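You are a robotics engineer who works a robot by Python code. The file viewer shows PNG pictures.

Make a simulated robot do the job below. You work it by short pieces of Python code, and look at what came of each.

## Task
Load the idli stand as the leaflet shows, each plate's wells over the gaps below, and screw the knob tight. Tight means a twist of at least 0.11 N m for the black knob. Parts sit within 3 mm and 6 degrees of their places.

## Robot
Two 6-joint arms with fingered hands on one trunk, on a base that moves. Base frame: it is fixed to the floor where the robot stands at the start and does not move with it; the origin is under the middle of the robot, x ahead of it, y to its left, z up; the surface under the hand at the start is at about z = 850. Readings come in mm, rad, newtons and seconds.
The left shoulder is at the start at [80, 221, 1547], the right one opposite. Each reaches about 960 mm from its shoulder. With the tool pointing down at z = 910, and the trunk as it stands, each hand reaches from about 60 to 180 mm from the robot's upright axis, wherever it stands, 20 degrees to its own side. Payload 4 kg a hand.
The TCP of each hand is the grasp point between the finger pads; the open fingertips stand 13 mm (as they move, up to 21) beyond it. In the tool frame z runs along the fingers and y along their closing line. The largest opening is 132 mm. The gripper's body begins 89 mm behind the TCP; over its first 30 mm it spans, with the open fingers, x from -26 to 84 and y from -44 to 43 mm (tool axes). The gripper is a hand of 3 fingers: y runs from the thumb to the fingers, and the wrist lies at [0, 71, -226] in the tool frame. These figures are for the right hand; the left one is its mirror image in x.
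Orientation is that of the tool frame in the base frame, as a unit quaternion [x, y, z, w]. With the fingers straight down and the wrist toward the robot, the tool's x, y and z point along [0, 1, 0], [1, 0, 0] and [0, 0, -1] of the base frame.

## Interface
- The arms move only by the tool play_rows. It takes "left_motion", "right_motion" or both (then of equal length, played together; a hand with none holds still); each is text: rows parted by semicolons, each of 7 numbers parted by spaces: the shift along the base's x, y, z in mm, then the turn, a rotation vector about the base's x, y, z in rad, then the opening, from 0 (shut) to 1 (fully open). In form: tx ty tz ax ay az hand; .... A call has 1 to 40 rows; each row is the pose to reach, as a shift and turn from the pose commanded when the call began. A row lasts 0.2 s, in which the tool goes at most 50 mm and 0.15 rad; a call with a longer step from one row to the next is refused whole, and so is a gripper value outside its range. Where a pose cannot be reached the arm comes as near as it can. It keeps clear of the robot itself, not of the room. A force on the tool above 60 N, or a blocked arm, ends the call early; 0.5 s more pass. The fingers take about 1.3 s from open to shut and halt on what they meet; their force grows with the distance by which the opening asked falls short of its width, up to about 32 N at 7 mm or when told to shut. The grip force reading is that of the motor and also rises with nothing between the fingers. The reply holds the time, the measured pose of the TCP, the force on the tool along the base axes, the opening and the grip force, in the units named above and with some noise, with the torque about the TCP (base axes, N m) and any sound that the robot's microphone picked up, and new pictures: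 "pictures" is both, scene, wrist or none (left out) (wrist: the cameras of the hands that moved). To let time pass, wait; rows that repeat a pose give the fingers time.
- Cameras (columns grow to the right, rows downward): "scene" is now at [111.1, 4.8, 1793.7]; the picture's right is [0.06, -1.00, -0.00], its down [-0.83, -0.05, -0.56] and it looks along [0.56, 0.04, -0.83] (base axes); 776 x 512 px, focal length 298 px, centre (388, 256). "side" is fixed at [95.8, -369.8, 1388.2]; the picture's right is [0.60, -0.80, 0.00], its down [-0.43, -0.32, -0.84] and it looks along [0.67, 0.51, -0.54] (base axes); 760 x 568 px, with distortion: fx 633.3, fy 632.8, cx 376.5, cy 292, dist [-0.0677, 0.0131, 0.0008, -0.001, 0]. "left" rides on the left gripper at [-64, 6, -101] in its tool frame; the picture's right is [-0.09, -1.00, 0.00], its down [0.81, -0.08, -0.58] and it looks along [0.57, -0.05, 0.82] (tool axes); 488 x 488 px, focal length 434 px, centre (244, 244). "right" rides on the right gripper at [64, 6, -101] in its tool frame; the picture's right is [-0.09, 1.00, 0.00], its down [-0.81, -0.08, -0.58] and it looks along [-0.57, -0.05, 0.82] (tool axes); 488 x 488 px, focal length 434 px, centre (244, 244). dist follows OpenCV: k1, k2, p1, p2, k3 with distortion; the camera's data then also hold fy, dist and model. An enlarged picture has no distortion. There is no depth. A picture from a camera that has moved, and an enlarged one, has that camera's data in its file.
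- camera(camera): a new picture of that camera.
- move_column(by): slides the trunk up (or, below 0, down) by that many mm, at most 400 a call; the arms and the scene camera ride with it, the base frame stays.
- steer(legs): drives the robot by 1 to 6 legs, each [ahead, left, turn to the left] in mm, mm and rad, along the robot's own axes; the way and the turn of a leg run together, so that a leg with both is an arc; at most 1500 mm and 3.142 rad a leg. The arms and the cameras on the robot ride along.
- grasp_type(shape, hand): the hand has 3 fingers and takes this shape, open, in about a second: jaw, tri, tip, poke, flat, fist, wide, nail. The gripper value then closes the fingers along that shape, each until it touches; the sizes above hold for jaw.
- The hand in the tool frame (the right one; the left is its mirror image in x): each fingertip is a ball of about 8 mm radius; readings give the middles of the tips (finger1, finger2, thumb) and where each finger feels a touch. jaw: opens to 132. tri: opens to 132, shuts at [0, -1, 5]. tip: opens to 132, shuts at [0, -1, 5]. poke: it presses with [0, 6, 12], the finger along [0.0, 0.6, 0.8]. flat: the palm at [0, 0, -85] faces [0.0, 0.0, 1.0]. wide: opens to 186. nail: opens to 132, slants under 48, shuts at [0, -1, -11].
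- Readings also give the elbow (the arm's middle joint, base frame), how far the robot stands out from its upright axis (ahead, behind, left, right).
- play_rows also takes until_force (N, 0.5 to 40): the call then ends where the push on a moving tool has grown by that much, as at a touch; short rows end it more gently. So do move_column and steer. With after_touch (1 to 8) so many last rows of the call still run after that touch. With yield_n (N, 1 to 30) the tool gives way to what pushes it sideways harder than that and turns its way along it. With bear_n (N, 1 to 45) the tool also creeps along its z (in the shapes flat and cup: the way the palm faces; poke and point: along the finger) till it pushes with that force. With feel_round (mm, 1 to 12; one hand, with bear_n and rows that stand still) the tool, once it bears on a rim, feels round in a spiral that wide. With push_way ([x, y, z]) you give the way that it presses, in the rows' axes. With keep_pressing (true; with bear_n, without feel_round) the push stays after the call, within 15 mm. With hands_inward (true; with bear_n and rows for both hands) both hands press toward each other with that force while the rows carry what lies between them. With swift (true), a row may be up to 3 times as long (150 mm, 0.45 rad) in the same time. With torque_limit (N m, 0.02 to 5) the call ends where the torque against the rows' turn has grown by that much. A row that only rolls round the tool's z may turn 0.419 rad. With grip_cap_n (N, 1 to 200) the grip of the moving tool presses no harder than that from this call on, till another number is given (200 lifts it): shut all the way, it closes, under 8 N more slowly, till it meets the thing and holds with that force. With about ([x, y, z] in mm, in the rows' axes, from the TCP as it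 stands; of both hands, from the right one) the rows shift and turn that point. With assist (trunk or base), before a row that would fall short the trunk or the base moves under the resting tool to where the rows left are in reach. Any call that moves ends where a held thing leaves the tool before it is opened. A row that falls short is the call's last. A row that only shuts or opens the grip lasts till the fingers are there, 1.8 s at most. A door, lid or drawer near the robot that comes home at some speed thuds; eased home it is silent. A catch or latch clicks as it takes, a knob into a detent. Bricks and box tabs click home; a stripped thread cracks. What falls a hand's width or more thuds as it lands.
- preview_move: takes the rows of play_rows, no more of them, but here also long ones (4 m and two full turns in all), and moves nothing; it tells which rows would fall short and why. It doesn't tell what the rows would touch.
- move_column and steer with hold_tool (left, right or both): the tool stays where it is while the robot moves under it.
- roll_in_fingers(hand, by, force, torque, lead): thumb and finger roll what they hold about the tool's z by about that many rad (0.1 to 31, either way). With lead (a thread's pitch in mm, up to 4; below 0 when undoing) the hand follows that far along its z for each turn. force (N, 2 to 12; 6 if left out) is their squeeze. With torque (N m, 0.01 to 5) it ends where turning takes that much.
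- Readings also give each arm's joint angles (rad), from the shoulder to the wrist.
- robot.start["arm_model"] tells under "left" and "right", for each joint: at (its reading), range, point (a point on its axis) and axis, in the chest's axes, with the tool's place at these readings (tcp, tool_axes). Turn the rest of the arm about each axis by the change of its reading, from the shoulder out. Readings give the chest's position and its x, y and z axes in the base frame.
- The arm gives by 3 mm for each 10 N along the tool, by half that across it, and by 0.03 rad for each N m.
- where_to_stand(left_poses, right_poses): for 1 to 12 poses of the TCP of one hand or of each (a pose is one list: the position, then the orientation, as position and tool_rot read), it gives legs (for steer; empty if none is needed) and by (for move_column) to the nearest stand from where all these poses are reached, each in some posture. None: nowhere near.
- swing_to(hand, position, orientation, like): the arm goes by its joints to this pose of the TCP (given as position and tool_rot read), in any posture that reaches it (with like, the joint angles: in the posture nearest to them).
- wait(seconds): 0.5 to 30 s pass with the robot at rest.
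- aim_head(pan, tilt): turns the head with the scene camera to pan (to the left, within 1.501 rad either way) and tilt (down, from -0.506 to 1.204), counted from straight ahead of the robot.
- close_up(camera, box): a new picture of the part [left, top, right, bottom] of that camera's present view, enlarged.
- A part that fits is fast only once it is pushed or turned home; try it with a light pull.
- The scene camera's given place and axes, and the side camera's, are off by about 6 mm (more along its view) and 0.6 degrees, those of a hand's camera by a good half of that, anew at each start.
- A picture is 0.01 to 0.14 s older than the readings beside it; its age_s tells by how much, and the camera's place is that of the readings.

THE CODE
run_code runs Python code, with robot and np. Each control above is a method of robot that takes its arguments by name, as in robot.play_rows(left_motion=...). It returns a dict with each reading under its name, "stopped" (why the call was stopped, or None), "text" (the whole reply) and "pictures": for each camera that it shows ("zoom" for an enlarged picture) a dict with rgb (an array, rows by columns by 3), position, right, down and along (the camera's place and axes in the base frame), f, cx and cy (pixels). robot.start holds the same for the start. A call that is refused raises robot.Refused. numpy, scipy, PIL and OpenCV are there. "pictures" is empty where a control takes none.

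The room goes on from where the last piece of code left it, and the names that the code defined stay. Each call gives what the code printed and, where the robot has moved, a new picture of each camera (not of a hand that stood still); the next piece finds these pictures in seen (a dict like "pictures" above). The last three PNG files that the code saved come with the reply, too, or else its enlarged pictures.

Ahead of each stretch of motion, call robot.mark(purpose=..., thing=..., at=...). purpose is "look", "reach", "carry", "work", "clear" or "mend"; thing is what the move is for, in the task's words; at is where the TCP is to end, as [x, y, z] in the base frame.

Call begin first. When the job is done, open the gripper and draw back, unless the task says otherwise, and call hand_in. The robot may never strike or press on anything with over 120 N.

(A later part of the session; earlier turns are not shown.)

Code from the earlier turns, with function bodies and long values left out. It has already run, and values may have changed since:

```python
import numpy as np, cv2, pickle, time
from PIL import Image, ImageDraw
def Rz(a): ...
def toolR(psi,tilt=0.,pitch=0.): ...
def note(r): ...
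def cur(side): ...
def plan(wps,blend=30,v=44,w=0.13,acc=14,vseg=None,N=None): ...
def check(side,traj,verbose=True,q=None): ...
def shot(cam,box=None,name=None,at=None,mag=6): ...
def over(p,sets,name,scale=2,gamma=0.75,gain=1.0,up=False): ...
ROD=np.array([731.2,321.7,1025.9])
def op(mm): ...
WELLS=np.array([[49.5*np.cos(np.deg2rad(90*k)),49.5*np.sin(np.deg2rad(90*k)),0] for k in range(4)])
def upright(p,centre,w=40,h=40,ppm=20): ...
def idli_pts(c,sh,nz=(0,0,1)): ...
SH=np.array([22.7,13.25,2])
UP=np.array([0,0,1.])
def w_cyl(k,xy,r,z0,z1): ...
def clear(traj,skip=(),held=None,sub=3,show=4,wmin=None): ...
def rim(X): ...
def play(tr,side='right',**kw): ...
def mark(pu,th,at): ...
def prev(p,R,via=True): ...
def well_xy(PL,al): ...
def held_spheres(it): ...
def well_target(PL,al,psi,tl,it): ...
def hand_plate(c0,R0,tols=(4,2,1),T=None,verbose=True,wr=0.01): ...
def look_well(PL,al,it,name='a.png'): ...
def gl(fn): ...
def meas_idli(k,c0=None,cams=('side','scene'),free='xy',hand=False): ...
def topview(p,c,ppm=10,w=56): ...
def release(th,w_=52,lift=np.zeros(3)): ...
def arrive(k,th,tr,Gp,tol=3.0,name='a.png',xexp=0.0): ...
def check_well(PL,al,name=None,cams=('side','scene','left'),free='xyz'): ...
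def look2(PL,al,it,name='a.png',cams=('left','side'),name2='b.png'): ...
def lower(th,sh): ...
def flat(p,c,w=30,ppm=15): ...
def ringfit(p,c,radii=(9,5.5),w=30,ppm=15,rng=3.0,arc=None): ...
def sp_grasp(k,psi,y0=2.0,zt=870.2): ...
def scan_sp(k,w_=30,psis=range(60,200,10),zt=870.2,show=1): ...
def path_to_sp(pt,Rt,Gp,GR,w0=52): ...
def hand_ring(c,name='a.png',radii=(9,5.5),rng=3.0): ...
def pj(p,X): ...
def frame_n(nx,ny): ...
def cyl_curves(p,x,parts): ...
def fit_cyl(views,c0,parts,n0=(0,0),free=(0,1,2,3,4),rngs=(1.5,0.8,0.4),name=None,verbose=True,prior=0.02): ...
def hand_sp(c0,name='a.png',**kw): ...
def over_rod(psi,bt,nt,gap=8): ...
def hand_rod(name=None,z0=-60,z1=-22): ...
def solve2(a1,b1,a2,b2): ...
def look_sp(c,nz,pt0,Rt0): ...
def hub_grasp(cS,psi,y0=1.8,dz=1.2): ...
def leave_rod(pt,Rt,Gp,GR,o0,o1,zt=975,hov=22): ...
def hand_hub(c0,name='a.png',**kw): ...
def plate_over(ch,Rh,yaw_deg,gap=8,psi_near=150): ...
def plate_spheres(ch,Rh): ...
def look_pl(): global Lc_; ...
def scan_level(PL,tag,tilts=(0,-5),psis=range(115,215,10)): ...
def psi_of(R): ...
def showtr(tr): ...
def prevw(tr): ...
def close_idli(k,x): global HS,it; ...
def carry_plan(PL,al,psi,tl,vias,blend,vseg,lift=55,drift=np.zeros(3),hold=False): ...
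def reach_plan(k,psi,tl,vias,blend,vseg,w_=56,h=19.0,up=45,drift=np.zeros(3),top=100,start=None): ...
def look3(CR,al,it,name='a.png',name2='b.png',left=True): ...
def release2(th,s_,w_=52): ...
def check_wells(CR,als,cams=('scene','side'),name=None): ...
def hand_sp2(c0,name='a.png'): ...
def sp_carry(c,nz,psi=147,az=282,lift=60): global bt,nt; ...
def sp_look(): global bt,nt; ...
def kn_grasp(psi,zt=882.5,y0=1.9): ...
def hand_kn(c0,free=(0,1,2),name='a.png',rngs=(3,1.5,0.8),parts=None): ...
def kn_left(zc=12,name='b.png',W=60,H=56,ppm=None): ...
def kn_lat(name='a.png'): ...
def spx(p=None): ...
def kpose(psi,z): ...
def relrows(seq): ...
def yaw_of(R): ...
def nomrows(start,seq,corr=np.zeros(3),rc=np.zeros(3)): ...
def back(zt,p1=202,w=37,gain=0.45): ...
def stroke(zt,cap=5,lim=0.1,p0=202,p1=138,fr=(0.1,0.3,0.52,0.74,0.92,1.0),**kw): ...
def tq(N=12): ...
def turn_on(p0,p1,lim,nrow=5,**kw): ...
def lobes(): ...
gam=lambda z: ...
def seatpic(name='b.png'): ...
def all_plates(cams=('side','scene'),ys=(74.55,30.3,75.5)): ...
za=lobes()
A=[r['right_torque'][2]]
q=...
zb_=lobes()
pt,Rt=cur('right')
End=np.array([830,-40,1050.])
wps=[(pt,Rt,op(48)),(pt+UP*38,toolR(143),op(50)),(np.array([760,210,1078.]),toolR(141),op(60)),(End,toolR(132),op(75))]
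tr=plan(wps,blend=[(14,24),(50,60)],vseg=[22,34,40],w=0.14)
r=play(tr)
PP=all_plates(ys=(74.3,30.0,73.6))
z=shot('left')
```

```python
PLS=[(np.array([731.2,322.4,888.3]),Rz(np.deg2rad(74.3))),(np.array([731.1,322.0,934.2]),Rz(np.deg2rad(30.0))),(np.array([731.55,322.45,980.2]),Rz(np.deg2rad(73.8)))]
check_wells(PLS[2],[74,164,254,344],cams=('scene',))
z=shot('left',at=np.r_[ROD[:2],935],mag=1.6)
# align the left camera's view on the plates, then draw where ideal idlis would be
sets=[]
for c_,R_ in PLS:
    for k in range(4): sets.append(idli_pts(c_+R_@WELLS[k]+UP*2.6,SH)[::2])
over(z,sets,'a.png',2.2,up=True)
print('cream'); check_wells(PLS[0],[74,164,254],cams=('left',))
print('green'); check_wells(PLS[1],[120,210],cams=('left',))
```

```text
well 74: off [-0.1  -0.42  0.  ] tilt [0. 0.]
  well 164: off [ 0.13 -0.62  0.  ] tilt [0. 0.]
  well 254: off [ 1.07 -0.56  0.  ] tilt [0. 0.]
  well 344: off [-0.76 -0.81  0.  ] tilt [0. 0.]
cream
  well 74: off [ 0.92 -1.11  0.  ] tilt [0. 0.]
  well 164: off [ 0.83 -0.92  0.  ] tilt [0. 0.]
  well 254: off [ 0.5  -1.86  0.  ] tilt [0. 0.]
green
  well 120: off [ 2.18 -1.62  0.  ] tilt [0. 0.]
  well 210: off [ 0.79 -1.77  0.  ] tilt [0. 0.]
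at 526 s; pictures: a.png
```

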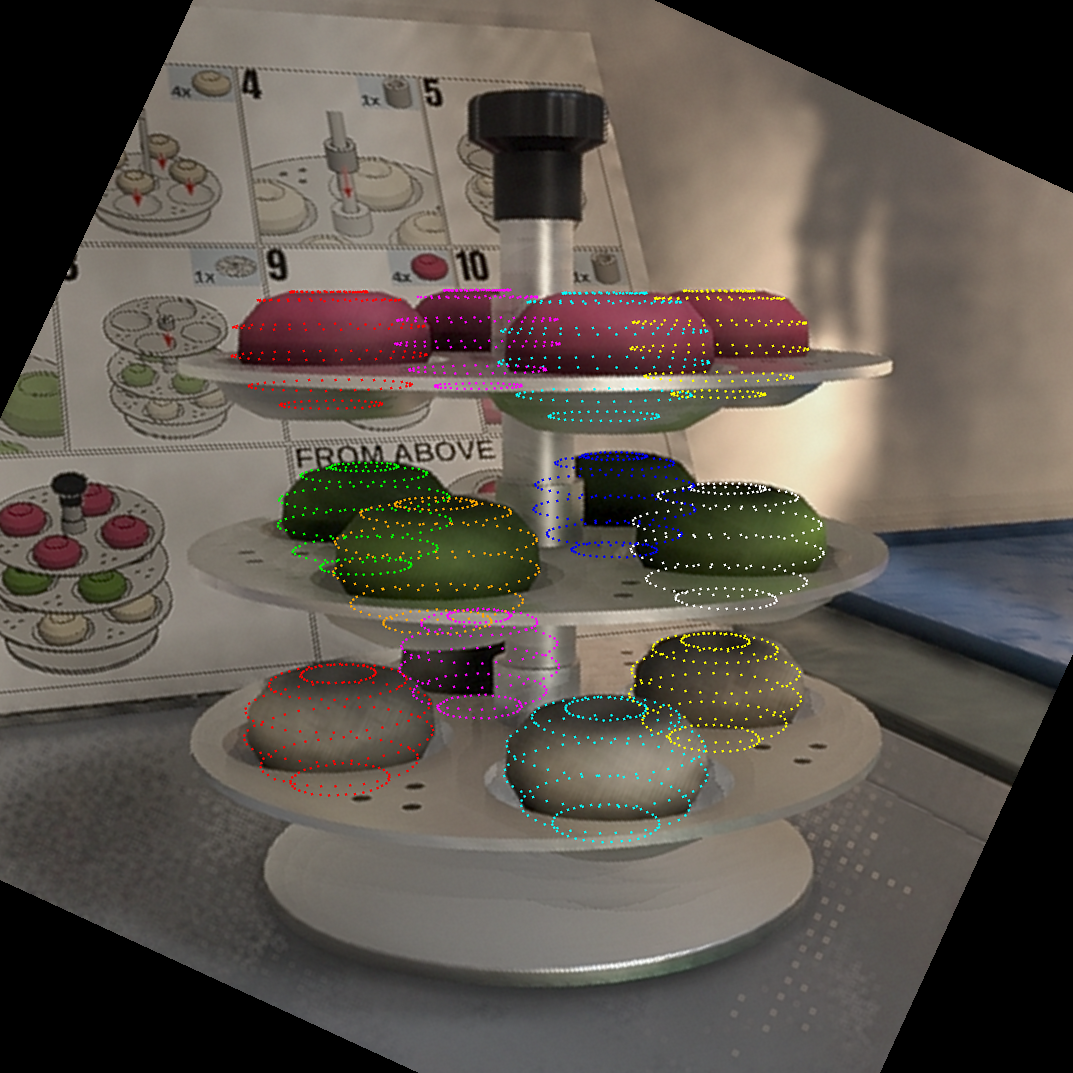

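```python
print('green'); check_wells(PLS[1],[120,210],cams=('left','side'))
print('cream'); check_wells(PLS[0],[164],cams=('left','side'))
print('red'); check_wells(PLS[2],[74,164],cams=('left','side','scene'))
```

```text
green
  well 120: off [ 0.26 -0.52  0.37] tilt [-0.19 -0.12]
  well 210: off [-0.58 -0.72  0.34] tilt [-0.26 -0.64]
cream
  well 164: off [-0.   -0.27  0.42] tilt [ 0.39 -0.06]
red
  well 74: off [-0.52 -0.9   0.38] tilt [-0.63 -0.42]
  well 164: off [-0.21 -1.02  0.27] tilt [0.11 0.43]
at 526 s; pictures: 1787_zoom.png, 1789_zoom.png, 1791_zoom.png
```

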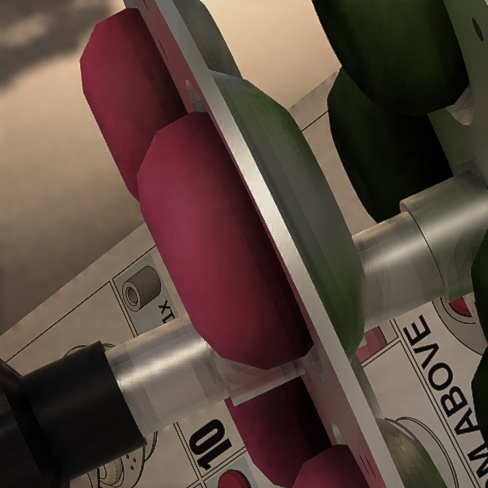

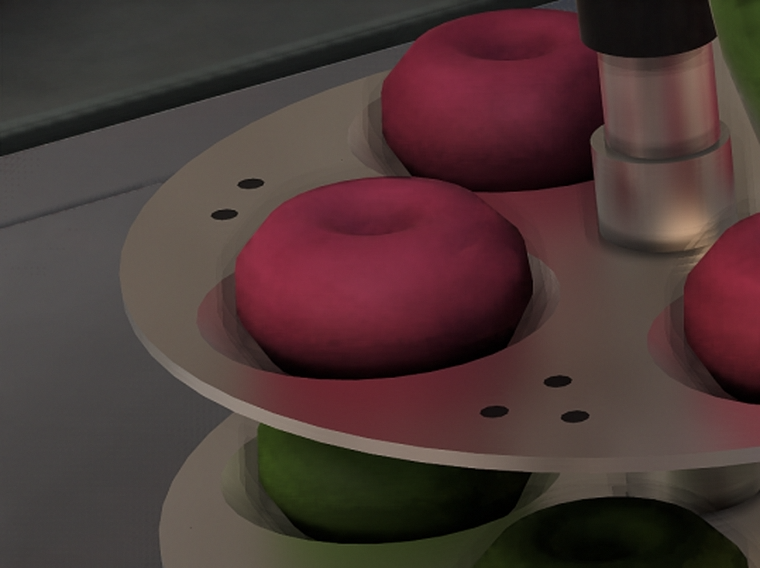

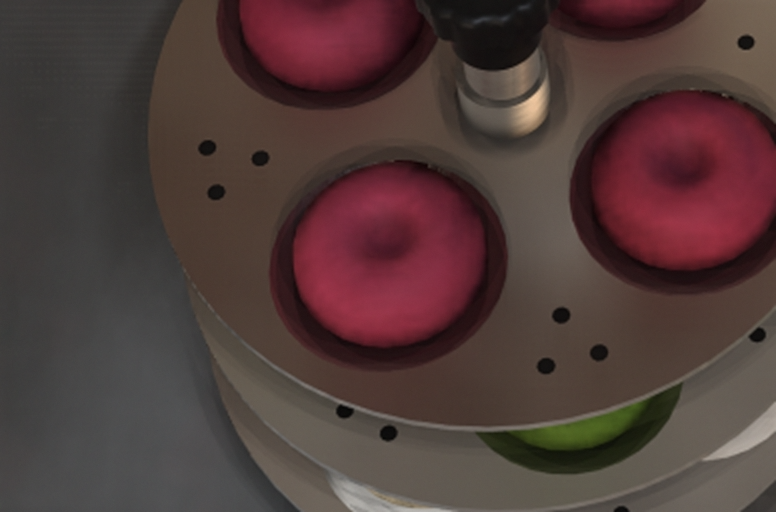

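Request:
hand_in()

```text
Handed in.
```

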